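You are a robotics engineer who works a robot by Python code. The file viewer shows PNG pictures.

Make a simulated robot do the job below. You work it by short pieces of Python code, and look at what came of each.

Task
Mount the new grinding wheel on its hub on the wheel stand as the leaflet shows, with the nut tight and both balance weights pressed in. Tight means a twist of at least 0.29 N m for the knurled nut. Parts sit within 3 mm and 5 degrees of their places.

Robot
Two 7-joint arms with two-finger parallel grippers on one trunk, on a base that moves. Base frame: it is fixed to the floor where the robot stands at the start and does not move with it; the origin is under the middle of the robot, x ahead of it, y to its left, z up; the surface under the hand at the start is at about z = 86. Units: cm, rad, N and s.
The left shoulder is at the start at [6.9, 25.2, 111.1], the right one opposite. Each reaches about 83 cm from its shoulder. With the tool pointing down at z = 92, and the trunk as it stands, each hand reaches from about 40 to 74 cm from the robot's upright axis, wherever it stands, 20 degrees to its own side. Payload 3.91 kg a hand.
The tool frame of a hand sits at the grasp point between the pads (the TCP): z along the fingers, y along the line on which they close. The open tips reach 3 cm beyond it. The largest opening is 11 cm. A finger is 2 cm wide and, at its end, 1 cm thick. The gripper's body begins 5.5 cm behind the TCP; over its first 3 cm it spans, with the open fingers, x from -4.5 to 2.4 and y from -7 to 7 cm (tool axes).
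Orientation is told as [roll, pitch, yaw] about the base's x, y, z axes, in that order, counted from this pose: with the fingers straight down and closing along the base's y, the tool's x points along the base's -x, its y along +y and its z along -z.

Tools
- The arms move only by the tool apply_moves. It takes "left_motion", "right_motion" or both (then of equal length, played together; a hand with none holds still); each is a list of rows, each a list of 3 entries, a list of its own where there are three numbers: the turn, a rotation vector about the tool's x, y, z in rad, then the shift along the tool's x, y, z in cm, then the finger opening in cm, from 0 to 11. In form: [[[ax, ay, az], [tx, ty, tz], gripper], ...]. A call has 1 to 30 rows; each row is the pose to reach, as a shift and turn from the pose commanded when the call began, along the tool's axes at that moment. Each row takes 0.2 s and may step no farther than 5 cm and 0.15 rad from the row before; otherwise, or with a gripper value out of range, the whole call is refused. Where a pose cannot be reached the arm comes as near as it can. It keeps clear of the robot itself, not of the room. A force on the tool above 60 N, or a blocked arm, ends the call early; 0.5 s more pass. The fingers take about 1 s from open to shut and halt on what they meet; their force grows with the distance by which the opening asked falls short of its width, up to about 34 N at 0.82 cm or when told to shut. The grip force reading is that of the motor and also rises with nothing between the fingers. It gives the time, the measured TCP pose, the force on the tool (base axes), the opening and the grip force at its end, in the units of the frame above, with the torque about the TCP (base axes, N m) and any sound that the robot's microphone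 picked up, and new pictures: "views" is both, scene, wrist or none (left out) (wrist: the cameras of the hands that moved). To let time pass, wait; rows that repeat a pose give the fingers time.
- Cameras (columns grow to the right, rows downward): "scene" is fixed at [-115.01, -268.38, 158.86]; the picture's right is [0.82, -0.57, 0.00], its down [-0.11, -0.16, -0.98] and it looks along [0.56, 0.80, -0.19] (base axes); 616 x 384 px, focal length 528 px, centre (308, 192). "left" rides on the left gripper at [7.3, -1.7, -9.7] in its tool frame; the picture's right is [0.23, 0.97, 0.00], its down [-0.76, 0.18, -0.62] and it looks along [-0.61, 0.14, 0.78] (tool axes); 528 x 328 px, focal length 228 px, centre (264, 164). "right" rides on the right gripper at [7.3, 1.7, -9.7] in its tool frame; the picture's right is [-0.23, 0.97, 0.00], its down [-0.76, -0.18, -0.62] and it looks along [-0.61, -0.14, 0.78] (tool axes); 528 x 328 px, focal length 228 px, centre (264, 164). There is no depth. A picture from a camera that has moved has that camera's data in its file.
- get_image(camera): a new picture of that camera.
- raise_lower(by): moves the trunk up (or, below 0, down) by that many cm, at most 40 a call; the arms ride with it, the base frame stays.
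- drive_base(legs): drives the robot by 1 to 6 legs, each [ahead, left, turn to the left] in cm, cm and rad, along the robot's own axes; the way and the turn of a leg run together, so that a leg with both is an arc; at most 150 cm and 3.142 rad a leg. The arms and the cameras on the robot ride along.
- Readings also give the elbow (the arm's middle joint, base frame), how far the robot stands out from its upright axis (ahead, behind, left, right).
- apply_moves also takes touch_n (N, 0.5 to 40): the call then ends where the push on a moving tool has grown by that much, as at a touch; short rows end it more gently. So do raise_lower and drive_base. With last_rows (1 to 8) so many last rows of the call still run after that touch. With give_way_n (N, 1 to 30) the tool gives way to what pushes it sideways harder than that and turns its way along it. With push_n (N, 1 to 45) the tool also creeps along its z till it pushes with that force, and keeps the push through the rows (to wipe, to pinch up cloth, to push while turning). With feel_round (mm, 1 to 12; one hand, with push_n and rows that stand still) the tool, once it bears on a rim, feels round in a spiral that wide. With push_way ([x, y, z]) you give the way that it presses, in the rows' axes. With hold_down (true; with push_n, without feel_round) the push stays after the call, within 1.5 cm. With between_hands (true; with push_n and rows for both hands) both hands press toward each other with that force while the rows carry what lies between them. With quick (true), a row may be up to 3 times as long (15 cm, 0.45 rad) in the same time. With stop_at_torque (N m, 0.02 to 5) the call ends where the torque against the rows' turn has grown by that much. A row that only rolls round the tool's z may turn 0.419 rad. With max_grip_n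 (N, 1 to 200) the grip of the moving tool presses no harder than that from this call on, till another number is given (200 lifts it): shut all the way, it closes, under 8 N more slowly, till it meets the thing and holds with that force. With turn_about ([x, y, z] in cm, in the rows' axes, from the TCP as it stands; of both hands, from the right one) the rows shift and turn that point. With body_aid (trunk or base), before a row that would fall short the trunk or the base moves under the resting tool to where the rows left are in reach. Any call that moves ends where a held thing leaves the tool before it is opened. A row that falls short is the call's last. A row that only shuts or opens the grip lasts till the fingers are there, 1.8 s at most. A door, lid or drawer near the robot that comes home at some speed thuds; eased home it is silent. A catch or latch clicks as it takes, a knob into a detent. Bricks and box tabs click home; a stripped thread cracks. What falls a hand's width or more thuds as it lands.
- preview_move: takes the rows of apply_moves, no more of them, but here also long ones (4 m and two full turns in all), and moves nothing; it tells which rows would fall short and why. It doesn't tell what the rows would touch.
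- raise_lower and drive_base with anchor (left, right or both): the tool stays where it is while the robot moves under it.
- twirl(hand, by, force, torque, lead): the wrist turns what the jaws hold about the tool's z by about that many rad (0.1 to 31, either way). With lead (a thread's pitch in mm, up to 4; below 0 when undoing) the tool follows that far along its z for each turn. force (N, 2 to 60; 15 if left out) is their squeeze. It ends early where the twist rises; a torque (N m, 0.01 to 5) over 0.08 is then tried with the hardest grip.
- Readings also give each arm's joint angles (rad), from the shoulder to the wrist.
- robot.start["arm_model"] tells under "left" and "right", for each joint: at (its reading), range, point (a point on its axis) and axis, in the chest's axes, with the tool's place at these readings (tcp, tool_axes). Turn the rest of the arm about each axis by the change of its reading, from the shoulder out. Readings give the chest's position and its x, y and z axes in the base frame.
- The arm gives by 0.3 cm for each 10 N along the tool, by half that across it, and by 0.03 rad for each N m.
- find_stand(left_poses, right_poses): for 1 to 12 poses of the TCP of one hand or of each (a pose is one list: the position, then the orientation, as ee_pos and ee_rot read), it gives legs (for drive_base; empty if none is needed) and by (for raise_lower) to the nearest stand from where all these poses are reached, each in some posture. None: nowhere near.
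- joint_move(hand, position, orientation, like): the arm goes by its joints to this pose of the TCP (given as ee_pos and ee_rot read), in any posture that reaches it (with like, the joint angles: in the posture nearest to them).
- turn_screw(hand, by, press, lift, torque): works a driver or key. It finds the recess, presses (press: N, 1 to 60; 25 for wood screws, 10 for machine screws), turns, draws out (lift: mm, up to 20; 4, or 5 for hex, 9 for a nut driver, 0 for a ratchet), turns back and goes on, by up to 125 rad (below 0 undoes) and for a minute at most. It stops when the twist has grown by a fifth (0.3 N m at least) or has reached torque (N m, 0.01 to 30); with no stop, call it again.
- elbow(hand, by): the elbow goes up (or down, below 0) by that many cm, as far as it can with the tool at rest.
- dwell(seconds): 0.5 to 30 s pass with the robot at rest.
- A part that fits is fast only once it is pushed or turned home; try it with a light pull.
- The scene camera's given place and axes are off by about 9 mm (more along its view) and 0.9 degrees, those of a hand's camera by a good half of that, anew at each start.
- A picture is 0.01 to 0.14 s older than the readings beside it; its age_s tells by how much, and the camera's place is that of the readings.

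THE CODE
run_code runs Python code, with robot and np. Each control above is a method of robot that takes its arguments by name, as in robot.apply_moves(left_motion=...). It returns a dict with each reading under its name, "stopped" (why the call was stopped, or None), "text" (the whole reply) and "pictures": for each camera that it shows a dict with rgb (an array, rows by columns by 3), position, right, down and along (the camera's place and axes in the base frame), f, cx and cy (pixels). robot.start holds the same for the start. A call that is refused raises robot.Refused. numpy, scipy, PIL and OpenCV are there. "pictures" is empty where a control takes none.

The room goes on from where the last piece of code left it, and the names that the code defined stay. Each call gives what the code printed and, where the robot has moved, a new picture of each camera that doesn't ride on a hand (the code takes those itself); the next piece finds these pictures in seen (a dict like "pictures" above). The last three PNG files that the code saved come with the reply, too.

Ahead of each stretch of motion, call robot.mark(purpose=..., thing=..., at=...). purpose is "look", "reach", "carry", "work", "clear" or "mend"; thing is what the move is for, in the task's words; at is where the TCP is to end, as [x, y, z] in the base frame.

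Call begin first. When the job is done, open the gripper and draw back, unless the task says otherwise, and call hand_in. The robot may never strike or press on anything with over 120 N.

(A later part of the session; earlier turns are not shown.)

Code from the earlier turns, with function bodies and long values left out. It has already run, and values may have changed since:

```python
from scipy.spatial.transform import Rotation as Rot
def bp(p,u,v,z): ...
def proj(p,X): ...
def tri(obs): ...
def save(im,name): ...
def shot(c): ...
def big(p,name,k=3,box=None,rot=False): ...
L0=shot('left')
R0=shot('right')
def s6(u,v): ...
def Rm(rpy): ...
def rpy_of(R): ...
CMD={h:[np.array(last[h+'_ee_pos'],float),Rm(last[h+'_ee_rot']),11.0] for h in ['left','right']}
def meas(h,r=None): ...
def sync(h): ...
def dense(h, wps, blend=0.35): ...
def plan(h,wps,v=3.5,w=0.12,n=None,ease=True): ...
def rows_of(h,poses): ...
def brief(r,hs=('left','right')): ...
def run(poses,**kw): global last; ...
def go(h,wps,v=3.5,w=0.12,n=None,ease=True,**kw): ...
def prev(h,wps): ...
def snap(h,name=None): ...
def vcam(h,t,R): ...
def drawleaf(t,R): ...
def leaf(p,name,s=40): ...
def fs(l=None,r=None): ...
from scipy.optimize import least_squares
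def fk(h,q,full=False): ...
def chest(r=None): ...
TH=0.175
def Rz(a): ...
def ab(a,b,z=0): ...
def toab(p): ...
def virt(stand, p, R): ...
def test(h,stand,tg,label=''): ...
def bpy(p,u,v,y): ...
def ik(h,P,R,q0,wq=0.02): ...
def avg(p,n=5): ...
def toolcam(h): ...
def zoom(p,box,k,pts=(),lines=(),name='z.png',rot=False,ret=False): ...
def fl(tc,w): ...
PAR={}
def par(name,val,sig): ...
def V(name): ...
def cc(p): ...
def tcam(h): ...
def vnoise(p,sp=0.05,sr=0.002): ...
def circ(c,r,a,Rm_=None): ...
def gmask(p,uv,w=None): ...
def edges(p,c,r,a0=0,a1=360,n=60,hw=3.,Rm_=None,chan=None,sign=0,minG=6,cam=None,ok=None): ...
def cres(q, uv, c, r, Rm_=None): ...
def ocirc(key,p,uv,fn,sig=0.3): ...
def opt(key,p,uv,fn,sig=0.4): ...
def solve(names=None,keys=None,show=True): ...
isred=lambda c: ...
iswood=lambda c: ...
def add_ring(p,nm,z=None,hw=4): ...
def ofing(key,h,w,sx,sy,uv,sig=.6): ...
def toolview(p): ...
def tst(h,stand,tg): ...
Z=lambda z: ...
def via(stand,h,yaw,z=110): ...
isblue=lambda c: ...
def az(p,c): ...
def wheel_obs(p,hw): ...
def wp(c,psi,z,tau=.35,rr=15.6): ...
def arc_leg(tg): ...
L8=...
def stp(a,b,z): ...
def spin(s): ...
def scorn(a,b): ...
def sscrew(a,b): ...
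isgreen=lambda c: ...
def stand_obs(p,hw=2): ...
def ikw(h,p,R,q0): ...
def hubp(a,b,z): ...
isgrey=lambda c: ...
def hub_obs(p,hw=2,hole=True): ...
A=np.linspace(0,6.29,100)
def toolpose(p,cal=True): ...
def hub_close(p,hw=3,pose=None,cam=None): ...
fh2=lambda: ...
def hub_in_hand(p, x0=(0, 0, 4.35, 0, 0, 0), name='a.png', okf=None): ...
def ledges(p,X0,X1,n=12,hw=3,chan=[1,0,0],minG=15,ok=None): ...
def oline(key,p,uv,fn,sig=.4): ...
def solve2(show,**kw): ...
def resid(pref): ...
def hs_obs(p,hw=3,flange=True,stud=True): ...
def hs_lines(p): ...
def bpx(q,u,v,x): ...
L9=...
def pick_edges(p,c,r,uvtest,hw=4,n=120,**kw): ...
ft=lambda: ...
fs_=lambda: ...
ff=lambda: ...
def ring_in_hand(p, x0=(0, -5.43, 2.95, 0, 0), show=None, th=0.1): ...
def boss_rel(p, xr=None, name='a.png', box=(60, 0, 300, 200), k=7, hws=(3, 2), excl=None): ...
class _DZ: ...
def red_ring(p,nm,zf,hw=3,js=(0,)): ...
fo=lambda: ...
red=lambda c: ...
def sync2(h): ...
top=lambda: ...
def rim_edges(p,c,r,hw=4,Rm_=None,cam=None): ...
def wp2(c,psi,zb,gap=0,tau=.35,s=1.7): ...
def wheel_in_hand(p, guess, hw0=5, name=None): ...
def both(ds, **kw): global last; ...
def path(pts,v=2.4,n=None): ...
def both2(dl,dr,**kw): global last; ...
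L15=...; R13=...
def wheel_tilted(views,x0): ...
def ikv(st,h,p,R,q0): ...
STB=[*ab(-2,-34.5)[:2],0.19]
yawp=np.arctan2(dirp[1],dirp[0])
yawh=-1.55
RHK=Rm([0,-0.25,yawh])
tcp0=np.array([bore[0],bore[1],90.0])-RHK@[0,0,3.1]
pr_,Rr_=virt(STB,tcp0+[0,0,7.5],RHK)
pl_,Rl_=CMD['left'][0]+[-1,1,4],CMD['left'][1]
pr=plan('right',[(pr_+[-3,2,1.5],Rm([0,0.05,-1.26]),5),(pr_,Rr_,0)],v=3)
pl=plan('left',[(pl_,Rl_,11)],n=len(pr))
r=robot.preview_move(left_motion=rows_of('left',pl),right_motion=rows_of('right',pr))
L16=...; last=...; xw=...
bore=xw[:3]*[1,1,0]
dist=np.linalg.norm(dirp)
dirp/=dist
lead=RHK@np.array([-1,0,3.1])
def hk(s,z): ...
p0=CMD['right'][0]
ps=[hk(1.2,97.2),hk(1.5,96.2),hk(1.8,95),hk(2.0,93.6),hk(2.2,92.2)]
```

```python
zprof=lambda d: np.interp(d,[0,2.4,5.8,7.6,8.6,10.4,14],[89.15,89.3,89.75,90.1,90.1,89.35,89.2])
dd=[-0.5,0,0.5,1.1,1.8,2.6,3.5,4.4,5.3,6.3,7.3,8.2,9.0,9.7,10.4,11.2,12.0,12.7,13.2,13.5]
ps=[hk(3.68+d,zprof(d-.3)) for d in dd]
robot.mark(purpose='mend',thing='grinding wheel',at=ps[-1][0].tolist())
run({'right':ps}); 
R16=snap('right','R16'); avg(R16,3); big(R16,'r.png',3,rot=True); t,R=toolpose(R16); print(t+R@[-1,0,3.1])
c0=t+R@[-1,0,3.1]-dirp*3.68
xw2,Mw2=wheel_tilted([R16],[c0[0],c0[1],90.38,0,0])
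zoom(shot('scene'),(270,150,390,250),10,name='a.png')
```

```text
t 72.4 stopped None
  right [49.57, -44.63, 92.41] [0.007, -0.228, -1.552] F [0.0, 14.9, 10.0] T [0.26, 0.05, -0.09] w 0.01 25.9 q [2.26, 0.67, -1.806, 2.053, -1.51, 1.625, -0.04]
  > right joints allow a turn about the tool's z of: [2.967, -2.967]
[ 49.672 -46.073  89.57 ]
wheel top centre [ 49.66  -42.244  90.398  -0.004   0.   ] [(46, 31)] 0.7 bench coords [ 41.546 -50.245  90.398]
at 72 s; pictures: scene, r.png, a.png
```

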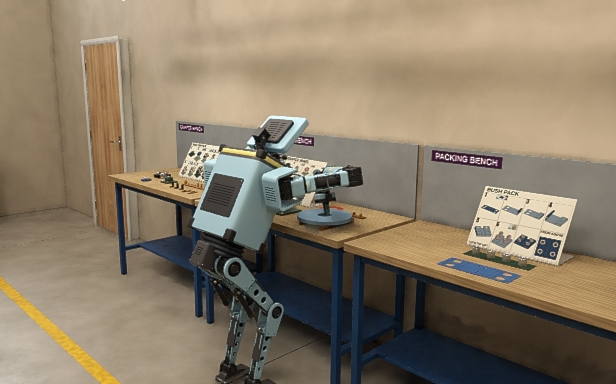

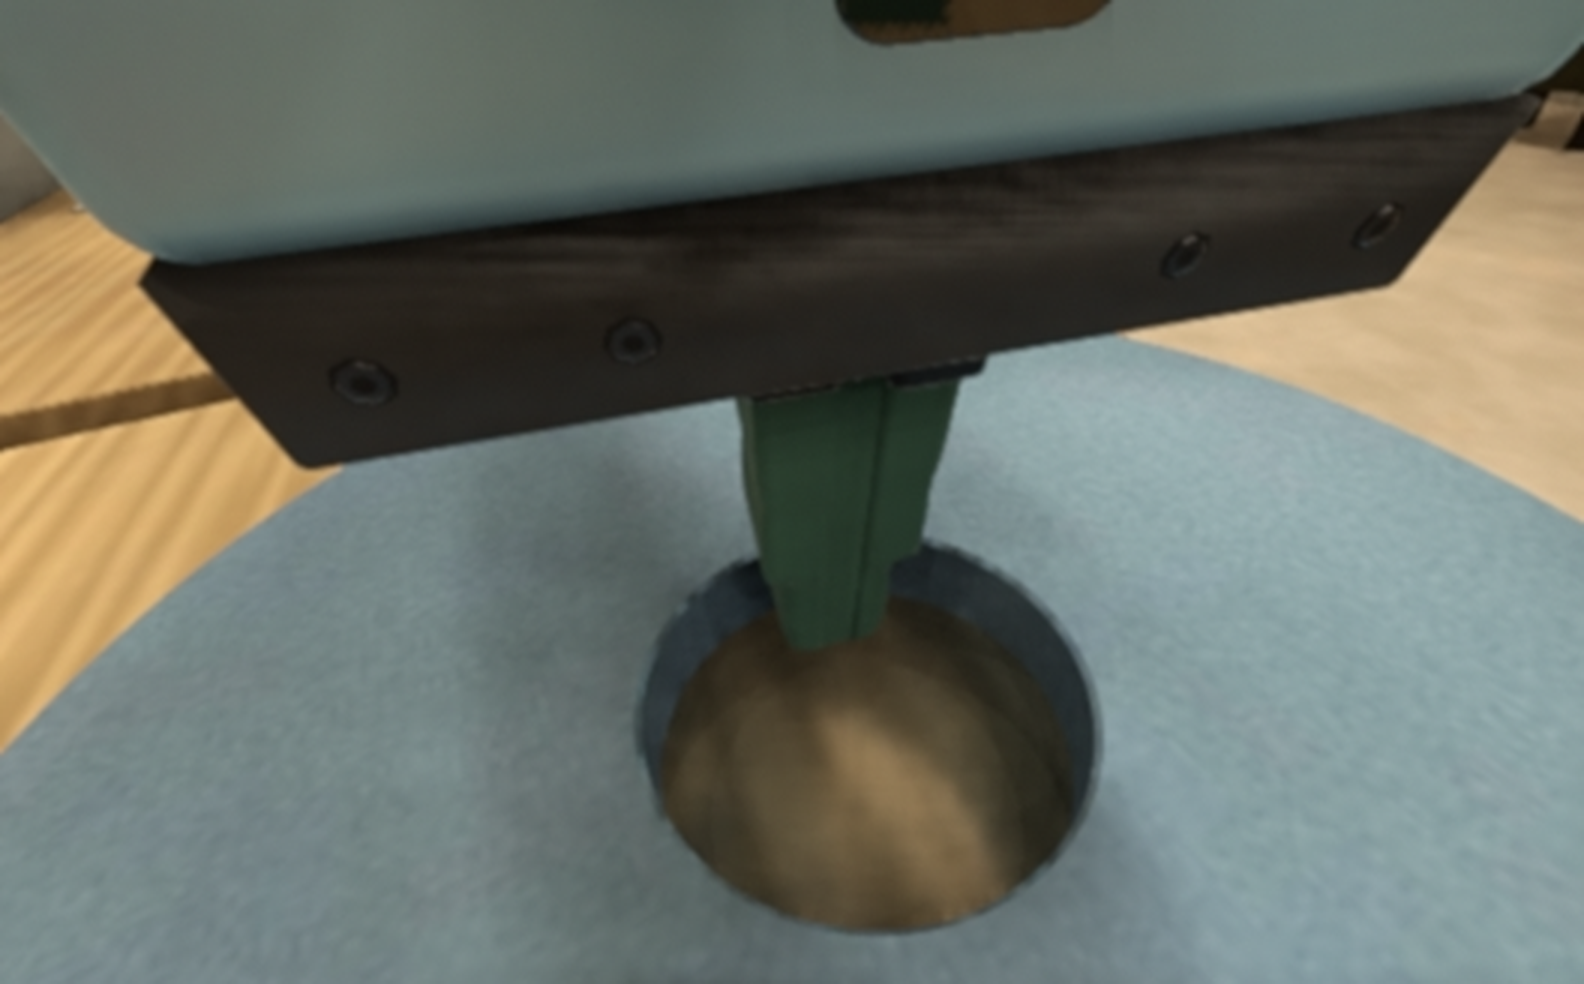

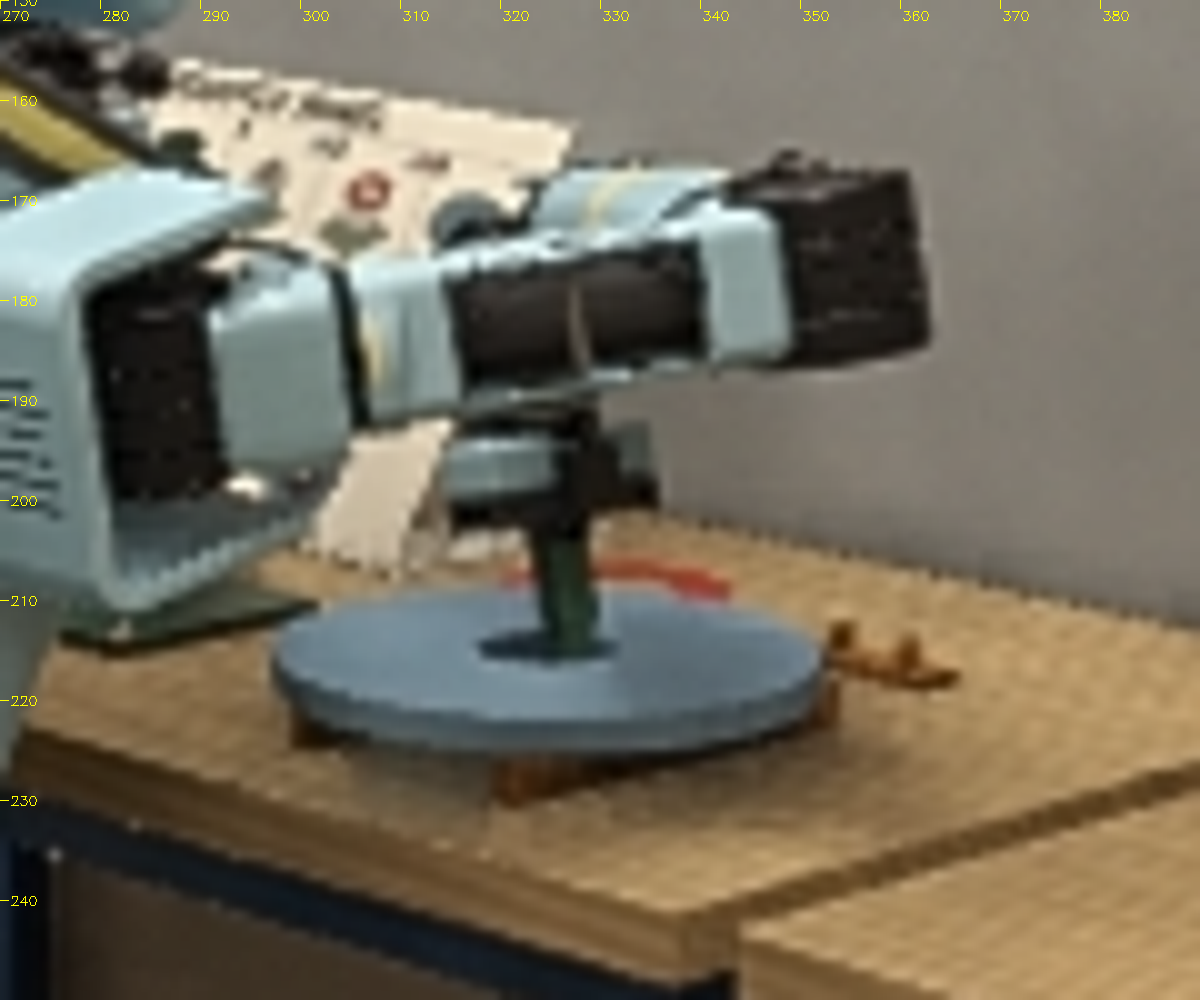

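```python
par('wh2',xw2[:2],.5)
psi=1.745; TAU=.40
WL,WR=wp2(V('wh2'),psi,93.3,1.4,tau=TAU,s=1.65)
p,Rc,_=CMD['right']
wr=[(p-dirp*1.5+[0,0,.3],Rc,0.2),(p-dirp*1.2+[0,0,4.3],Rc,0.5),(np.array([51,-51,98.5]),Rm([0,.08,-1.47]),7),(WR[0]+[0,.3,2.2],WR[1],11),(WR[0],WR[1],11)]
wl=[(np.array([45.8,-19,103]),Rm([0,.38,1.7]),11),(WL[0]+[0,.3,3],WL[1],11),(WL[0],WL[1],11)]
pr=plan('right',wr,v=2.6,w=.11); n=len(pr); pl=plan('left',wl,n=n-4); pl=[tuple(CMD['left'])]*4+pl
r=robot.preview_move(left_motion=rows_of('left',pl),right_motion=rows_of('right',pr)); print(n,r['text'])
if 'every row' in r['text']:
    robot.mark(purpose='mend',thing='grinding wheel',at=wp2(V('wh2'),psi,88.45,tau=TAU)[1][0].tolist())
    run({'left':pl,'right':pr}); print(WL[0],WR[0])
    L17=snap('left','L17'); avg(L17); vnoise(L17,.08,.0025)
    R17=snap('right','R17'); avg(R17); vnoise(R17,.08,.0025); vnoise(R16,.08,.0025)
    top2=lambda: ([*V('wh2'),V('whd')[2]],V('whd')[0])
    for hw in (6,2):
        for p_ in (L17,R17,R16): ocirc(p_['name']+'_rim',p_,rim_edges(p_,*top2(),hw=hw),top2,.3)
        solve(names=['wh2','v_L17','v_R17','v_R16'],keys=['L17_rim','R17_rim','R16_rim'],show=hw==2)
    for p_ in (L17,R17):
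        t,R=toolpose(p_); print(p_['name'],t,rpy_of(R))
    big(L17,'l.png',2,rot=True); big(R17,'r.png',2,rot=True)
```

```text
11 every row is in reach
t 75.2 stopped None
  left [46.36, -25.78, 94.39] [-0.001, 0.398, 1.741] F [-0.2, -0.5, -0.2] T [0.01, 0.01, -0.02] w 10.98 0.0 q [1.979, 0.48, -1.443, 1.963, -1.571, 1.286, -0.12]
  right [52.57, -58.94, 94.47] [-0.001, 0.405, -1.393] F [0.0, -0.1, -0.2] T [-0.02, -0.01, -0.02] w 10.85 0.0 q [2.154, 1.354, -1.639, 2.004, -1.227, 1.332, -0.948]
  > left joints allow a turn about the tool's z of: [2.793, -3.142]
  > right joints allow a turn about the tool's z of: [3.84, -2.094]
[ 46.733 -25.612  94.43 ] [ 52.586 -58.875  94.43 ]
wh2 [ 49.695 -42.358] +- [0.06  0.058]
v_L17 [ 0.071  0.023 -0.092  0.001 -0.002  0.001] +- [0.061 0.059 0.037 0.002 0.002 0.002]
v_R17 [-0.08  -0.007 -0.004 -0.     0.001  0.001] +- [0.061 0.059 0.04  0.002 0.002 0.002]
v_R16 [ 0.008 -0.013 -0.023 -0.001 -0.     0.   ] +- [0.065 0.07  0.023 0.002 0.002 0.002]
{'L17_rim': 0.15, 'R17_rim': 0.19, 'R16_rim': 0.14}
L17 [ 46.427 -25.63   94.391] [-0.003  0.398  1.74 ]
R17 [ 52.672 -58.912  94.472] [-0.005  0.405 -1.397]
at 75 s; pictures: scene, l.png, r.png
```

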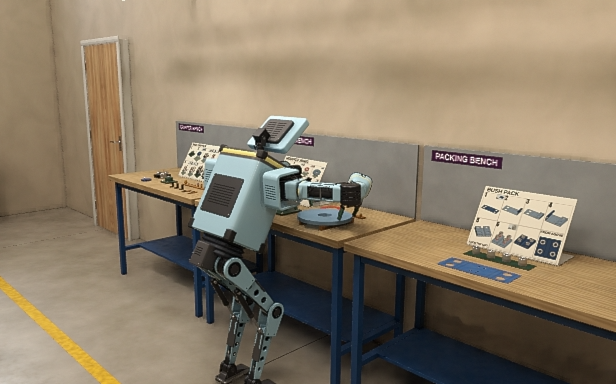

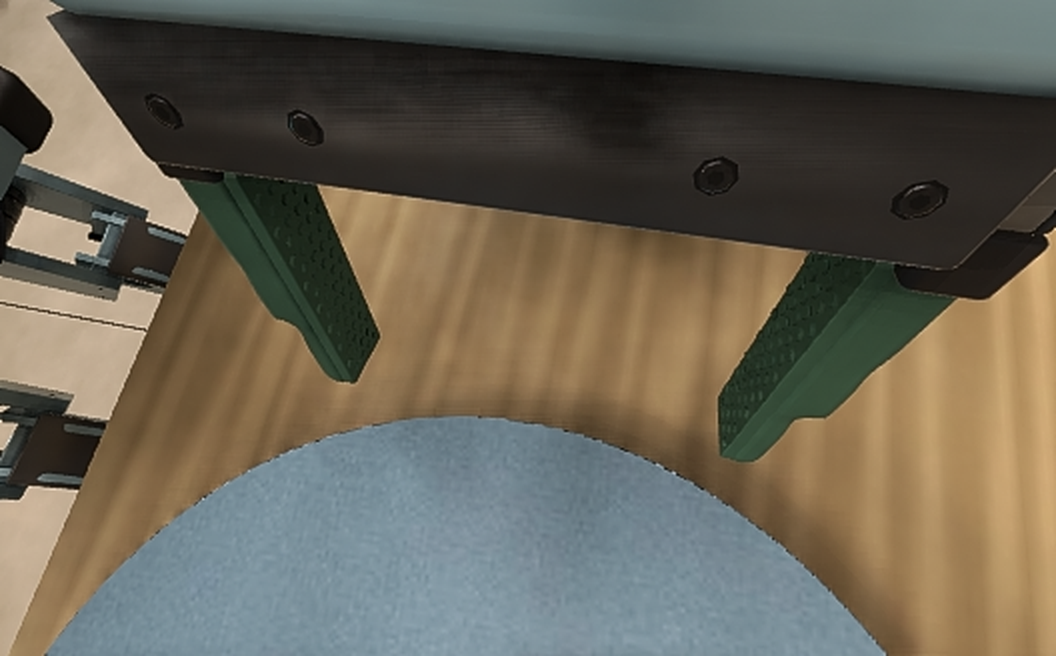

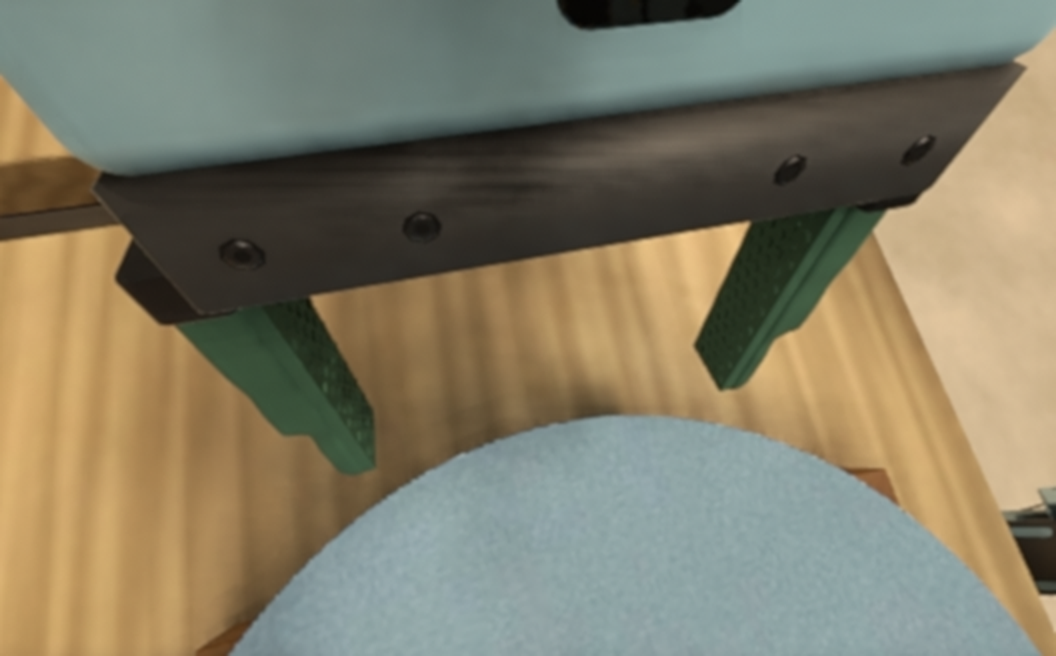

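```python
for p_ in (L17,R17):
    t,R=toolpose(p_); h=p_['hand']; t2,R2m=meas(h); CMD[h][0]=.75*t+.25*t2; CMD[h][1]=R@Rot.from_rotvec(Rot.from_matrix(R.T@R2m).as_rotvec()/2).as_matrix()
seq=[(92.4,1.4),(90.9,1.35),(89.6,1.25),(88.8,.85),(88.5,.45),(88.45,.25)]
W=[wp2(V('wh2'),psi,z,g,tau=TAU,s=1.65) for z,g in seq]
run({'left':[(*w_[0],11) for w_ in W],'right':[(*w_[1],11) for w_ in W]})
ok=True
for h in ('left','right'):
    p_=snap(h,h+'_pre'); avg(p_,3); c,ct=wheel_in_hand(p_,[*V('wh2'),V('whd')[2]]); ok&=abs(ct[1])<.25 and np.linalg.norm(last[h+'_wrist_force'])<3
print(ok)
if ok:
    robot.mark(purpose='carry',thing='grinding wheel',at=wp2(V('hs'),psi,93.0,tau=TAU)[0][0].tolist())
    r=both([[0,0,0]]*7+[[0,0,.3],[0,0,.8],[0,0,1.4],[0,0,1.9],[0,0,2.2]],push_n=38,between_hands=True)
    L18=snap('left','L18'); avg(L18); R18=snap('right','R18'); avg(R18)
    for p_ in (L18,R18): wheel_in_hand(p_,[*V('wh2'),toolpose(p_)[0][2]+.8])
    print(last['text'][-400:])
```

```text
t 76.7 stopped None
  left [47.08, -26.83, 89.67] [0.006, 0.403, 1.749] F [-0.5, -0.2, 0.3] T [0.02, 0.03, 0.0] w 10.98 0.0 q [1.899, 0.442, -1.494, 1.913, -1.663, 1.225, -0.131]
  right [52.35, -58.0, 89.33] [0.005, 0.394, -1.399] F [0.0, -0.5, 0.0] T [-0.04, -0.02, -0.02] w 10.85 0.1 q [2.053, 1.332, -1.676, 2.018, -1.318, 1.206, -0.934]
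  > left joints allow a turn about the tool's z of: [2.793, -3.142]
  > right joints allow a turn about the tool's z of: [3.84, -2.094]
left_pre wheel centre [ 49.682 -42.558  90.461] in tool [14.795  0.302  5.622] 55 0.13 tool [ 47.148 -26.947  89.787]
right_pre wheel centre [ 49.563 -42.188  90.288] in tool [14.898 -0.197  5.359] 53 0.21 tool [ 52.385 -57.746  89.477]
False
at 77 s; pictures: scene
```

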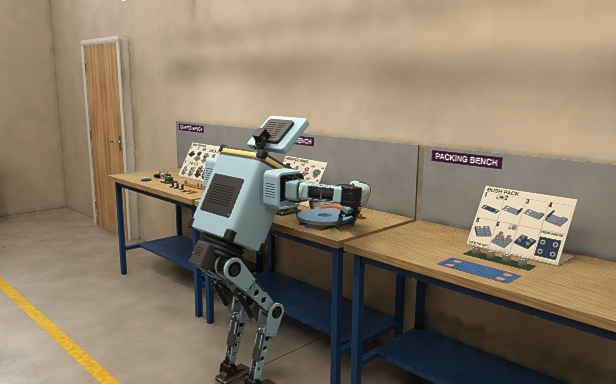

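```python
dl=CMD['left'][1]@[0,.25,0]+[0,0,-.12]; dr=CMD['right'][1]@[0,-.17,0]+[0,0,.18]
both2([dl],[dr])
ok=True
for h in ('left','right'):
    p_=snap(h,h+'_pre'); avg(p_,3); c,ct=wheel_in_hand(p_,[*V('wh2'),V('whd')[2]]); ok&=abs(ct[1])<.2 and np.linalg.norm(last[h+'_wrist_force'])<4
print(ok)
if ok:
    robot.mark(purpose='carry',thing='grinding wheel',at=wp2(V('hs'),psi,93.0,tau=TAU)[0][0].tolist())
    r=both([[0,0,0]]*7+[[0,0,.3],[0,0,.8],[0,0,1.4],[0,0,1.9],[0,0,2.2]],push_n=38,between_hands=True)
    L18=snap('left','L18'); avg(L18); R18=snap('right','R18'); avg(R18)
    for p_ in (L18,R18): wheel_in_hand(p_,[*V('wh2'),toolpose(p_)[0][2]+.8])
```

```text
t 77.2 stopped None
  left [46.91, -27.01, 89.66] [0.005, 0.402, 1.753] F [0.1, 0.7, 0.6] T [0.01, -0.02, 0.02] w 10.98 0.1 q [1.897, 0.445, -1.496, 1.922, -1.667, 1.223, -0.124]
  right [52.29, -57.96, 89.66] [0.005, 0.395, -1.399] F [0.1, 0.1, 0.3] T [-0.03, 0.02, -0.01] w 10.85 0.1 q [2.054, 1.335, -1.672, 2.025, -1.316, 1.21, -0.932]
  > left joints allow a turn about the tool's z of: [2.793, -3.142]
  > right joints allow a turn about the tool's z of: [3.84, -2.094]
left_pre wheel centre [ 49.521 -42.425  90.34 ] in tool [14.809  0.182  5.544] 56 0.18 tool [ 46.875 -26.852  89.611]
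right_pre wheel centre [ 49.644 -42.364  90.418] in tool [14.75  -0.055  5.493] 50 0.2 tool [ 52.309 -57.863  89.76 ]
True
t 80.1 stopped None
  left [47.09, -27.38, 90.93] [0.013, 0.359, 1.744] F [-7.7, 38.3, -14.9] T [0.6, 0.22, -0.48] w 10.99 1.5 q [1.93, 0.407, -1.48, 1.895, -1.632, 1.288, -0.119]
  right [52.28, -57.6, 91.3] [0.0, 0.359, -1.411] F [6.9, -38.4, -14.0] T [-0.63, -0.22, 0.2] w 10.91 2.9 q [2.079, 1.321, -1.641, 2.046, -1.33, 1.271, -0.866]
  > left joints allow a turn about the tool's z of: [2.793, -3.142]
  > right joints allow a turn about the tool's z of: [3.84, -2.094]
L18 wheel centre [ 49.839 -42.46   91.882] in tool [14.639 -0.028  4.527] 55 0.16 tool [ 47.216 -27.393  90.946]
R18 wheel centre [ 49.721 -42.28   91.956] in tool [14.612 -0.129  4.852] 55 0.2 tool [ 52.295 -57.448  91.324]
at 80 s; pictures: scene
```

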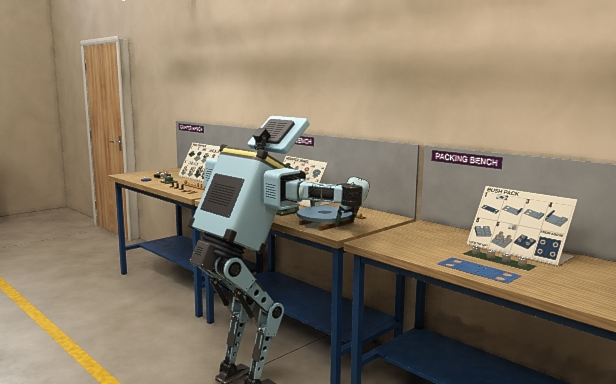

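```python
def whpose(tag):
    out=[]
    for h in ('left','right'):
        p_=snap(h,tag+h[0]); avg(p_,4); t,R=toolpose(p_); out.append((p_,)+wheel_in_hand(p_,t+R@[14.62,0,4.7]))
    return out
D=np.array([V('hs')[0]-49.75,V('hs')[1]+42.38,0]); Ld=np.linalg.norm(D); ud=D/Ld; print(Ld)
lift=lambda s: np.interp(s,[0,1,12,14.5,40],[0,1.2,8.6,9.6,9.6])
ss=np.array([.05,.25,.7,1.3,2.0,2.7,3.4,4.0,4.4,4.6])
ds=[ud*s+[0,0,lift(s)] for s in ss]
both(ds,push_n=38,between_hands=True); done=ds[-1]
o=whpose('c1')
```

```text
34.77412554329831
t 82.5 stopped None
  left [46.32, -22.86, 94.61] [0.013, 0.361, 1.745] F [-7.0, 37.7, -13.9] T [0.54, 0.2, -0.4] w 10.99 1.3 q [1.97, 0.539, -1.414, 1.972, -1.541, 1.346, -0.169]
  right [51.69, -52.97, 94.76] [-0.002, 0.359, -1.409] F [8.4, -38.2, -15.5] T [-0.66, -0.19, 0.15] w 10.91 3.1 q [2.126, 1.223, -1.585, 2.091, -1.309, 1.314, -0.703]
  > left joints allow a turn about the tool's z of: [2.793, -3.142]
  > right joints allow a turn about the tool's z of: [3.665, -2.269]
c1l wheel centre [ 49.128 -37.768  95.445] in tool [14.63  -0.013  4.565] 52 0.2 tool [ 46.485 -22.7    94.523]
c1r wheel centre [ 49.007 -37.641  95.534] in tool [14.624 -0.133  4.82 ] 54 0.31 tool [ 51.608 -52.804  94.881]
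at 82 s; pictures: scene
```

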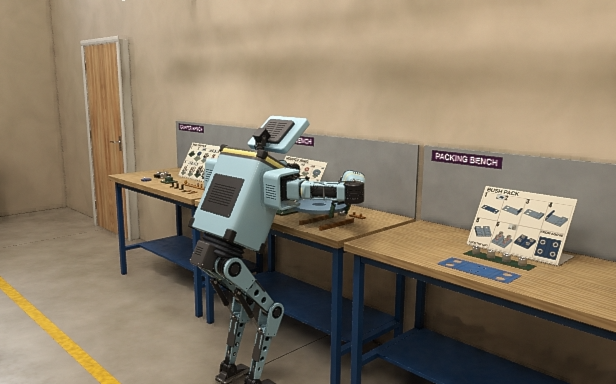

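```python
def seg(s0,s1,v=0.92):
    sg=np.linspace(s0,s1,400); P=np.array([ud*s+[0,0,lift(s)] for s in sg])
    from scipy.ndimage import gaussian_filter1d
    L=np.r_[0,np.cumsum(np.linalg.norm(np.diff(P,axis=0),axis=1))]
    n=int(np.ceil(L[-1]/v))+2; wt=np.ones(n); wt[:2]=[.35,.7]; wt[-2:]=[.65,.3]
    x=np.cumsum(wt)/wt.sum()*L[-1]
    return np.stack([np.interp(x,L,P[:,i]) for i in range(3)],1)-P[0]
ds=seg(4.6,15.5); print(len(ds))
r=both(ds,preview=True)
both(ds,push_n=38,between_hands=True)
o=whpose('c2')
good=last['left_wrist_force'][2]<-10 and last['right_wrist_force'][2]<-10 and abs(o[0][2][2]-4.55)<.2 and abs(o[1][2][2]-4.83)<.2
print(good)
if good:
    c=(o[0][1]+o[1][1])/2; rem=np.array([*V('hs'),c[2]])-c; print('remaining',rem,'wheel underside',c[2]-1.95)
    Lr=np.linalg.norm(rem); n=int(np.ceil(Lr/.92))+2; wt=np.ones(n); wt[:2]=[.35,.7]; wt[-2:]=[.65,.3]
    ds=np.outer(np.cumsum(wt)/wt.sum(),rem)
    r=both(ds,preview=True)
    if 'every row' in r['text'] and c[2]-1.95>99.0:
        both(ds,push_n=38,between_hands=True)
        o=whpose('c3'); print(V('hs'))
        big(o[0][0],'l.png',3,rot=True); big(o[1][0],'r.png',3,rot=True)
```

```text
16
every row is in reach
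t 86.2 stopped None
  left [44.64, -12.04, 100.8] [0.017, 0.365, 1.749] F [-7.0, 36.4, -14.5] T [0.53, 0.2, -0.27] w 10.99 1.3 q [2.018, 0.831, -1.269, 2.042, -1.342, 1.482, -0.361]
  right [49.87, -42.1, 100.71] [-0.001, 0.357, -1.406] F [6.2, -35.8, -15.2] T [-0.67, -0.21, 0.18] w 10.91 2.5 q [2.213, 0.925, -1.499, 2.087, -1.278, 1.354, -0.379]
  > left joints allow a turn about the tool's z of: [2.618, -3.316]
  > right joints allow a turn about the tool's z of: [3.491, -2.618]
c2l wheel centre [ 47.363 -27.053 101.567] in tool [14.576  0.002  4.696] 43 0.43 tool [ 44.733 -11.992 100.708]
c2r wheel centre [ 47.317 -26.852 101.564] in tool [14.679 -0.125  4.732] 45 0.36 tool [ 49.907 -42.038 100.813]
True
remaining [-3.049 18.916  0.   ] wheel underside 99.61559867314237
every row is in reach
t 91.2 stopped None
  left [41.54, 6.97, 100.68] [0.014, 0.375, 1.755] F [-6.0, 32.4, -14.0] T [0.5, 0.14, -0.24] w 10.99 1.3 q [1.906, 1.26, -1.148, 1.922, -1.227, 1.611, -0.876]
  right [46.93, -23.18, 100.46] [-0.003, 0.355, -1.399] F [6.2, -33.0, -15.1] T [-0.56, -0.16, 0.24] w 10.92 2.7 q [2.21, 0.36, -1.51, 1.836, -1.395, 1.288, -0.07]
  > left joints allow a turn about the tool's z of: [2.094, -3.84]
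  > right joints allow a turn about the tool's z of: [3.142, -2.967]
c3l wheel centre [ 44.233  -7.976 101.54 ] in tool [14.562 -0.016  4.789] 55 0.17 tool [ 41.432   7.072 100.686]
c3r wheel centre [ 44.217  -7.837 101.252] in tool [14.642 -0.133  4.729] 47 0.24 tool [ 46.947 -22.964 100.536]
[44.291 -8.037]
at 91 s; pictures: scene, l.png, r.png
```

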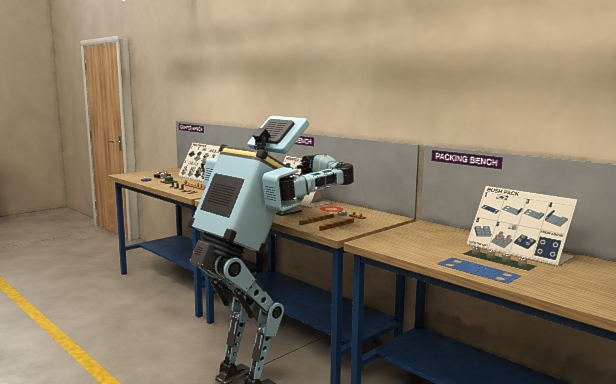

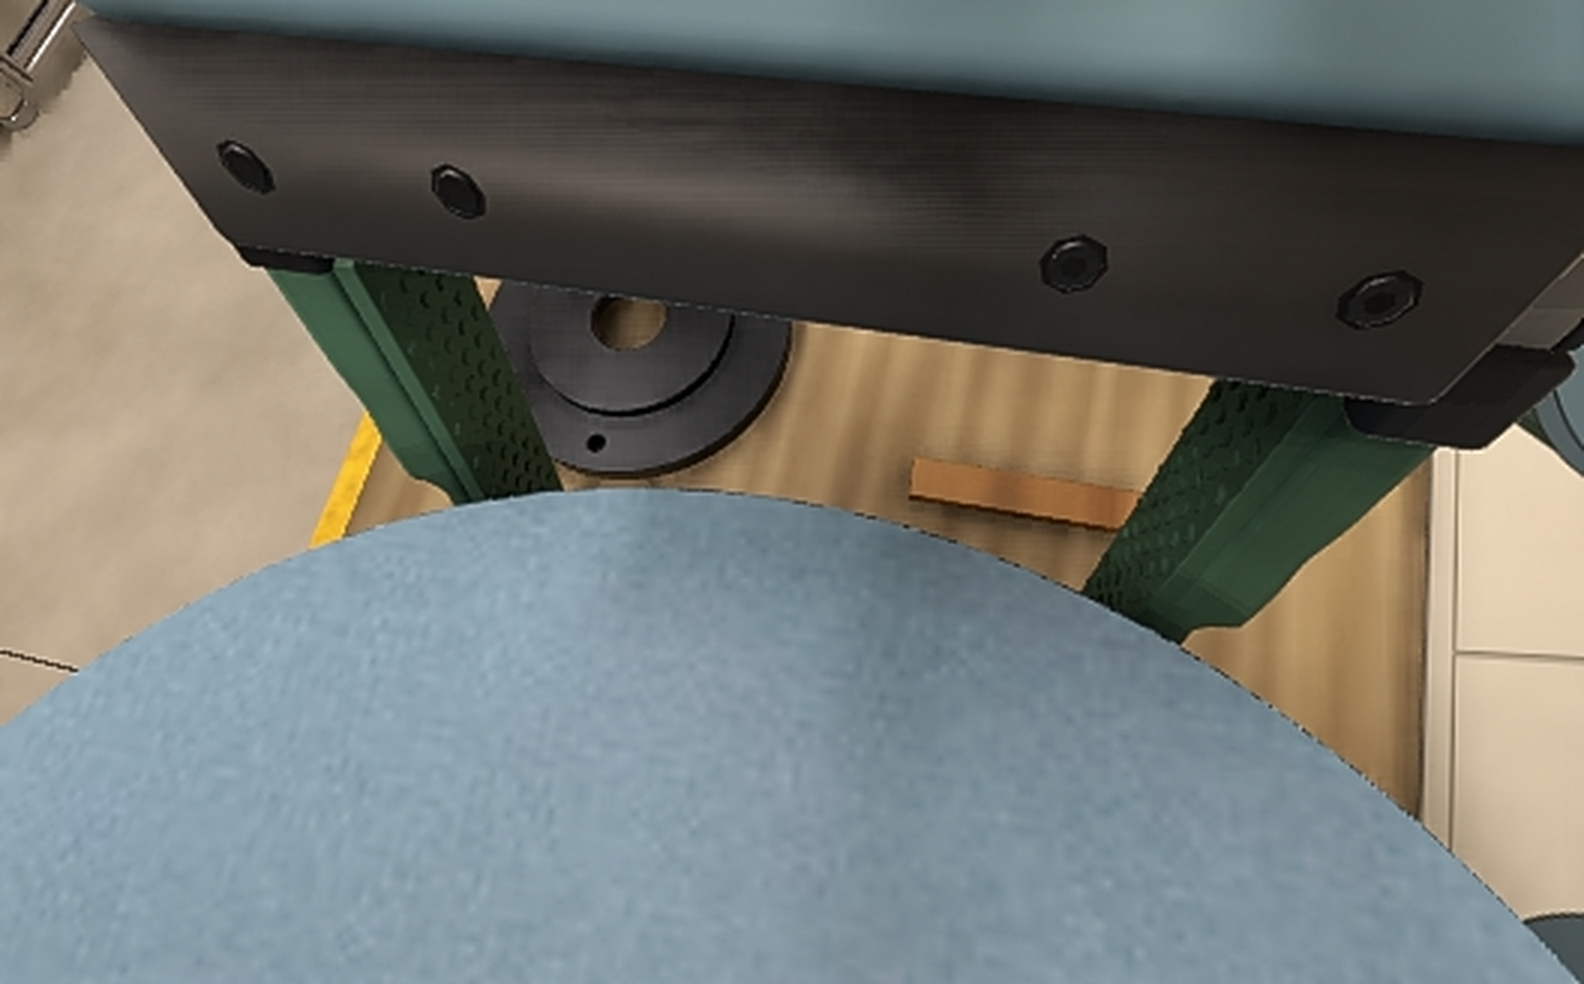

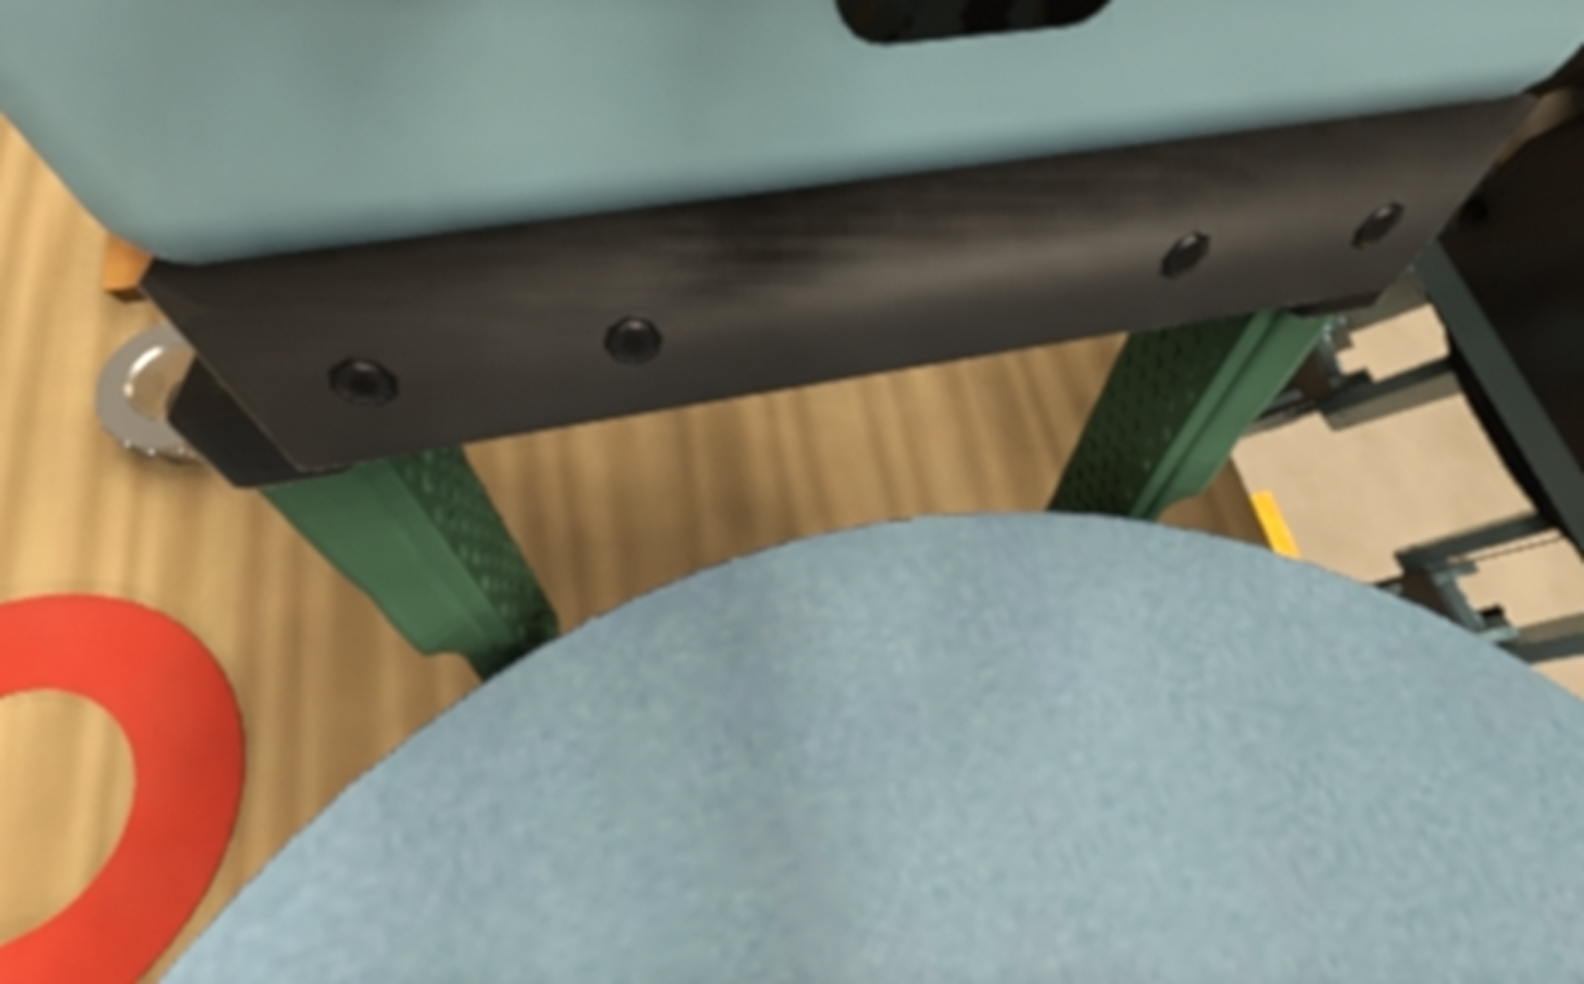

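```python
C3L,C3R=o[0][0],o[1][0]
for p_ in (C3L,C3R,L15,L16,R13): vnoise(p_,.08,.0025)
par('fl',[29.0,15.2,TH],np.array([1,1,.2])); par('fld',[6.8,87.0,4.5,87.6,1.55,5.55,.32],np.array([.4,.5,.4,.5,.1,.3,.1]))
def flp(a,b,z): return np.array([V('fl')[0],V('fl')[1],0])+Rz(V('fl')[2])@np.array([a,b,z])
def fl_lines(p):
    q=cc(p); d=V('fld')
    return [proj(q,circ(flp(0,0,z),r_,A)) for r_,z in ((d[0],d[1]),(d[0],V('zt')[0]),(d[2],d[3]),(d[4],d[3]))]+[proj(q,circ(flp(0,s*d[5],d[1]),d[6],A)) for s in (1,-1)]
print(tri([(cc(L0),1084/3,58/3),(cc(C3L),528-596/3,328-442/3),(cc(L8),528-693/3,328-754/3),(cc(L9),528-787/3,328-331/3)]))
a=zoom(L0,(345,0,460,80),8,lines=fl_lines(L0),ret=True); b=zoom(C3L,(255,160,370,240),8,lines=fl_lines(C3L),ret=True)
save(np.vstack([a,b]),'a.png')
zoom(L16,(170,0,360,170),6,lines=hs_lines(L16),name='b.png')
```

```text
(array([30.115,  9.74 , 87.101]), [array([ 0.51, -0.5 ]), array([ 0.12, -0.68]), array([-0.62, -0.02]), array([0.05, 0.2 ])])
at 91 s; pictures: a.png, b.png
```

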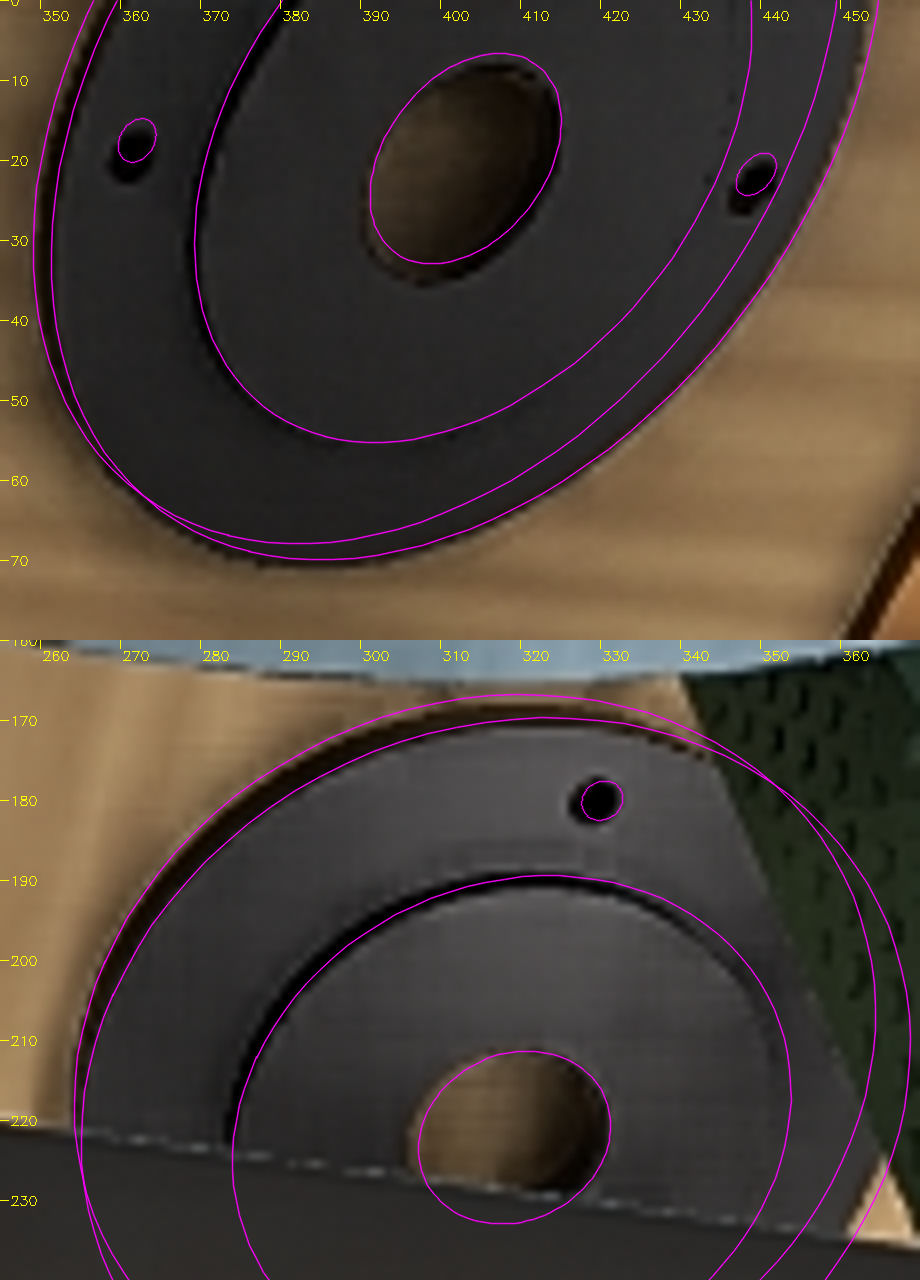

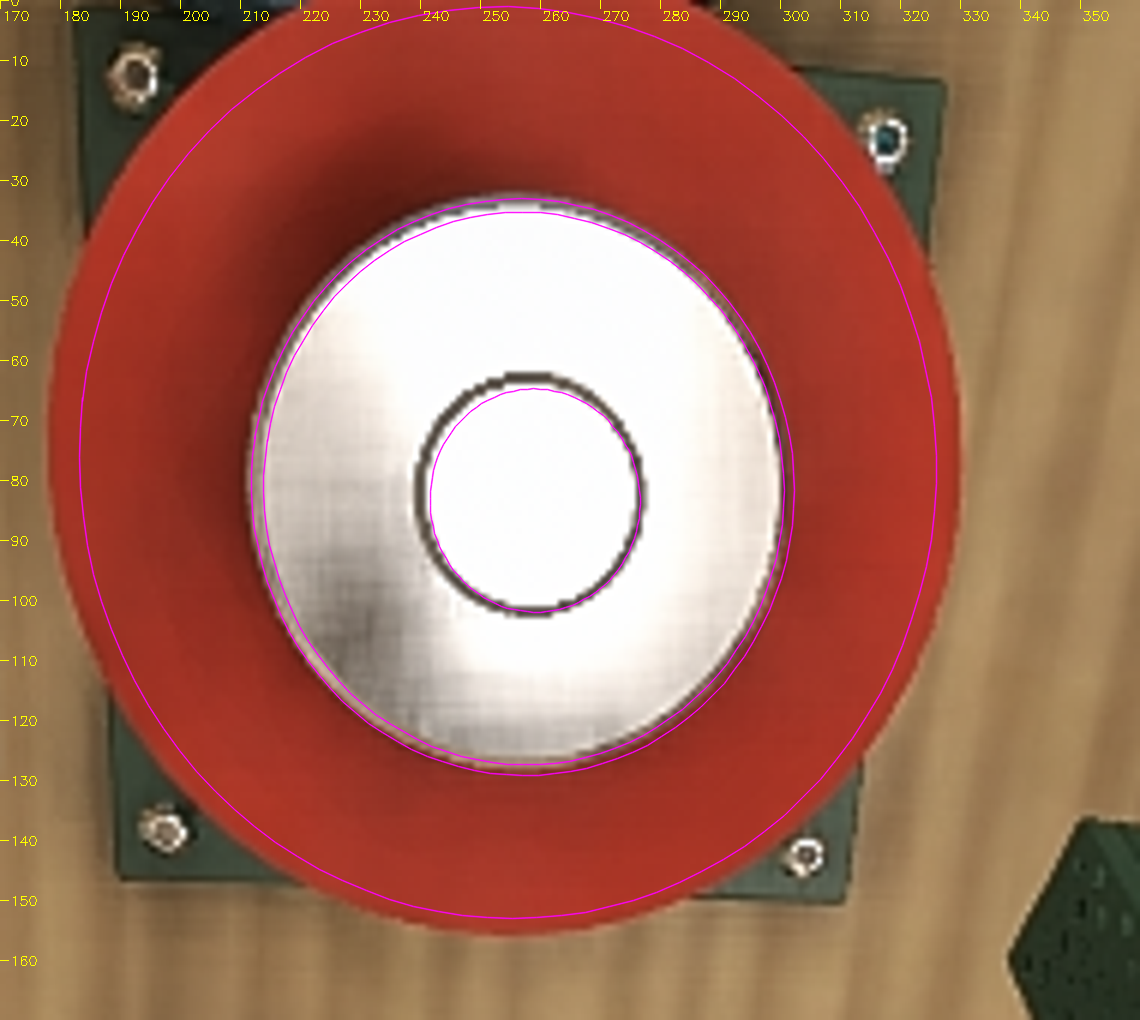

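```python
for k,(a,b,uv) in enumerate([(1,-1,(192.7,12.8)),(-1,-1,(317.4,23.2)),(1,1,(197.5,138.5)),(-1,1,(304.4,142.6))]): opt(f'L16_s{k}',L16,uv,lambda a=a,b=b: sscrew(a,b),.6)
for k,(a,b,uv) in enumerate([(-1,-1,(327.6,13.2)),(1,1,(189.5,146.8)),(-1,1,(310.7,150.6))]): opt(f'L16_c{k}',L16,uv,lambda a=a,b=b: scorn(a,b),.6)
opt('L15_s0',L15,(528-662/3,328-622/3),lambda: sscrew(-1,1),.6); opt('L15_s1',L15,(528-1036/3,328-756/3),lambda: sscrew(1,1),.6)
opt('R13_s0',R13,(528-1008/3,328-666/3),lambda: sscrew(-1,-1),.6); opt('R13_s1',R13,(528-624/3,328-705/3),lambda: sscrew(1,-1),.6)
zb=lambda: V('hubd')[1]+V('dz')[0]+.1
dark=lambda c: max(c)<115 and c[0]<c[2]*1.25+6
def fl_obs(p,hw=2,holes=()):
    a0=az(p,V('fl')); nm=p['name']; d=lambda: V('fld'); E=[]
    f0=lambda: (flp(0,0,d()[1]),d()[0]); f1=lambda: (flp(0,0,V('zt')[0]),d()[0]); f2=lambda: (flp(0,0,d()[3]),d()[2]); f3=lambda: (flp(0,0,d()[3]),d()[4])
    E.append(edges(p,*f0(),a0+105,a0+255,n=40,hw=hw,chan=[1,1,0],sign=1,minG=40,ok=lambda a,b: dark(a) and a[2]>=a[1]*.9 and b[0]>90 and b[0]>b[2]*1.3)); ocirc(nm+'_fl0',p,E[-1],f0)
    E.append(edges(p,*f1(),a0-65,a0+65,n=40,hw=hw,chan=[1,1,0],sign=1,minG=40,ok=lambda a,b: a[0]<70 and b[0]>70 and b[0]>b[2]*1.3)); ocirc(nm+'_fl1',p,E[-1],f1,.5)
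    E.append(edges(p,*f2(),a0-60,a0+60,n=30,hw=hw,chan=[1,1,1],sign=-1,minG=30,ok=lambda a,b: dark(a) and a[2]>=a[1]*.9)); ocirc(nm+'_fl2',p,E[-1],f2,.4)
    E.append(edges(p,*f3(),a0-60,a0+60,n=12,hw=hw,chan=[-1,0,1],sign=1,minG=12,ok=lambda a,b: dark(b) and a[0]>a[2]*1.3)); ocirc(nm+'_fl3',p,E[-1],f3,.5)
    for s in holes:
        fh=lambda s=s: (flp(0,s*d()[5],d()[1]),d()[6])
        E.append(edges(p,*fh(),n=14,hw=hw,chan=[1,1,1],sign=1,minG=15)); ocirc(nm+f'_flh{s}',p,E[-1],fh,.4)
    return np.vstack(E)
PAR['fl'][0][:2]=[29.15,15.25]; PAR['fld'][0][:]=[6.8,87.0,4.42,87.6,1.6,5.55,.38]
par('wc',[44.22,-7.9,101.4,0,0],np.array([1,1,1,.02,.02]))
def wcf(nm='wc'):
    x=V(nm); return x[:3],V('whd')[0],Rot.from_rotvec([x[3],x[4],0]).as_matrix()
NAMES=lambda: [n for n in PAR if n not in ('bo',)]
for hw in (3,2):
    for p_ in (L16,L15,R13): red_ring(p_,'bl11',zb,hw=hw)
    add_ring(R13,'br',hw=hw); add_ring(C3R,'br',hw=hw)
    e=edges(L16,*fo(),n=60,hw=hw,chan=[-1,1.2,0],sign=-1,minG=15,ok=lambda a,b: red(b) and not red(a)); ocirc('L16_bo',L16,e,fo)
    EF=[fl_obs(L0,hw,(1,-1)),fl_obs(C3L,hw,(-1,)),fl_obs(L8,hw,(-1,)),fl_obs(L9,hw),fl_obs(L15,hw),fl_obs(L16,hw)]
    for p_ in (C3L,C3R):
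        c_,r_,M_=wcf(); ocirc(p_['name']+'_rim',p_,rim_edges(p_,c_,r_,hw=hw+1,Rm_=M_),wcf,.3)
    solve2(['cam_left','cam_right','zt','tip','hs','bl11','st','fl','fld','whd','wc','v_c3l','v_c3r','v_L16','v_L15','v_R13','bo','boss','dz'] if hw==2 else [])
resid('c3'); resid('L16'); resid('L15'); resid('L0_fl'); resid('L8')
a=zoom(L0,(345,0,460,80),8,pts=EF[0],lines=fl_lines(L0),ret=True); b=zoom(C3L,(255,160,370,240),8,pts=EF[1],lines=fl_lines(C3L),ret=True)
save(np.vstack([a,b]),'a.png')
```

```text
cam_left [ 0.206 -0.077  0.371  0.004 -0.001  0.011] +- [0.023 0.042 0.059 0.001 0.001 0.001]
cam_right [ 0.613  0.331 -0.107  0.003  0.002  0.008] +- [0.024 0.043 0.062 0.001 0.001 0.001]
zt [85.949] +- [0.069]
whd [14.986  3.793 90.448 88.54 ] +- [0.018 0.014 0.068 0.083]
st [44.215 -8.073  0.179] +- [0.025 0.026 0.002]
boss [ 3.588 89.974  3.78   1.31  91.936] +- [0.007 0.073 0.02  0.004 0.074]
hs [44.282 -8.05 ] +- [0.024 0.025]
dz [5.968] +- [0.036]
tip [3.066] +- [0.067]
bl11 [44.255 -8.117] +- [0.025 0.025]
bo [3.781 0.233] +- [0.007 0.018]
v_c3l [ 0.081 -0.004 -0.02  -0.001 -0.001  0.   ] +- [0.045 0.052 0.061 0.002 0.002 0.002]
v_c3r [ 0.09  -0.087  0.023 -0.001 -0.001  0.   ] +- [0.049 0.049 0.056 0.002 0.002 0.002]
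v_L15 [-0.075  0.05   0.091  0.002  0.002 -0.002] +- [0.046 0.046 0.035 0.002 0.002 0.002]
v_L16 [-0.076 -0.004  0.056  0.001  0.001 -0.   ] +- [0.042 0.043 0.033 0.002 0.002 0.002]
v_R13 [ 0.082 -0.007  0.097 -0.    -0.001  0.   ] +- [0.039 0.047 0.036 0.002 0.001 0.001]
fl [29.191 15.32   0.178] +- [0.036 0.045 0.002]
fld [ 6.748 86.959  4.326 87.511  1.596  5.597  0.388] +- [0.024 0.092 0.029 0.105 0.043 0.015 0.007]
wc [ 44.342  -7.977 101.421   0.011   0.005] +- [0.051 0.042 0.081 0.005 0.005]
{'c3r_br0': 0.23, 'c3r_br1': 0.31, 'c3l_fl0': 0.2, 'c3l_fl1': 0.16, 'c3l_fl2': 0.1, 'c3l_fl3': 0.11, 'c3l_flh-1': 0.14, 'c3l_rim': 0.15, 'c3r_rim': 0.35}
{'L16_s0': 0.05, 'L16_s1': 0.16, 'L16_s2': 0.18, 'L16_s3': 0.13, 'L16_c0': 0.22, 'L16_c1': 0.2, 'L16_c2': 0.18, 'L16_bl110': 0.18, 'L16_bo': 0.52, 'L16_fl1': 0.46}
{'L15_s0': 0.13, 'L15_s1': 0.14, 'L15_bl110': 0.09, 'L15_fl1': 0.43}
{'L0_fl0': 0.08, 'L0_fl1': 0.15, 'L0_fl2': 0.12, 'L0_flh1': 0.21, 'L0_flh-1': 0.1}
{'L8_fl0': 0.08, 'L8_fl1': 0.16, 'L8_fl2': 0.17, 'L8_fl3': 1.3, 'L8_flh-1': 0.18}
at 91 s; pictures: a.png
```

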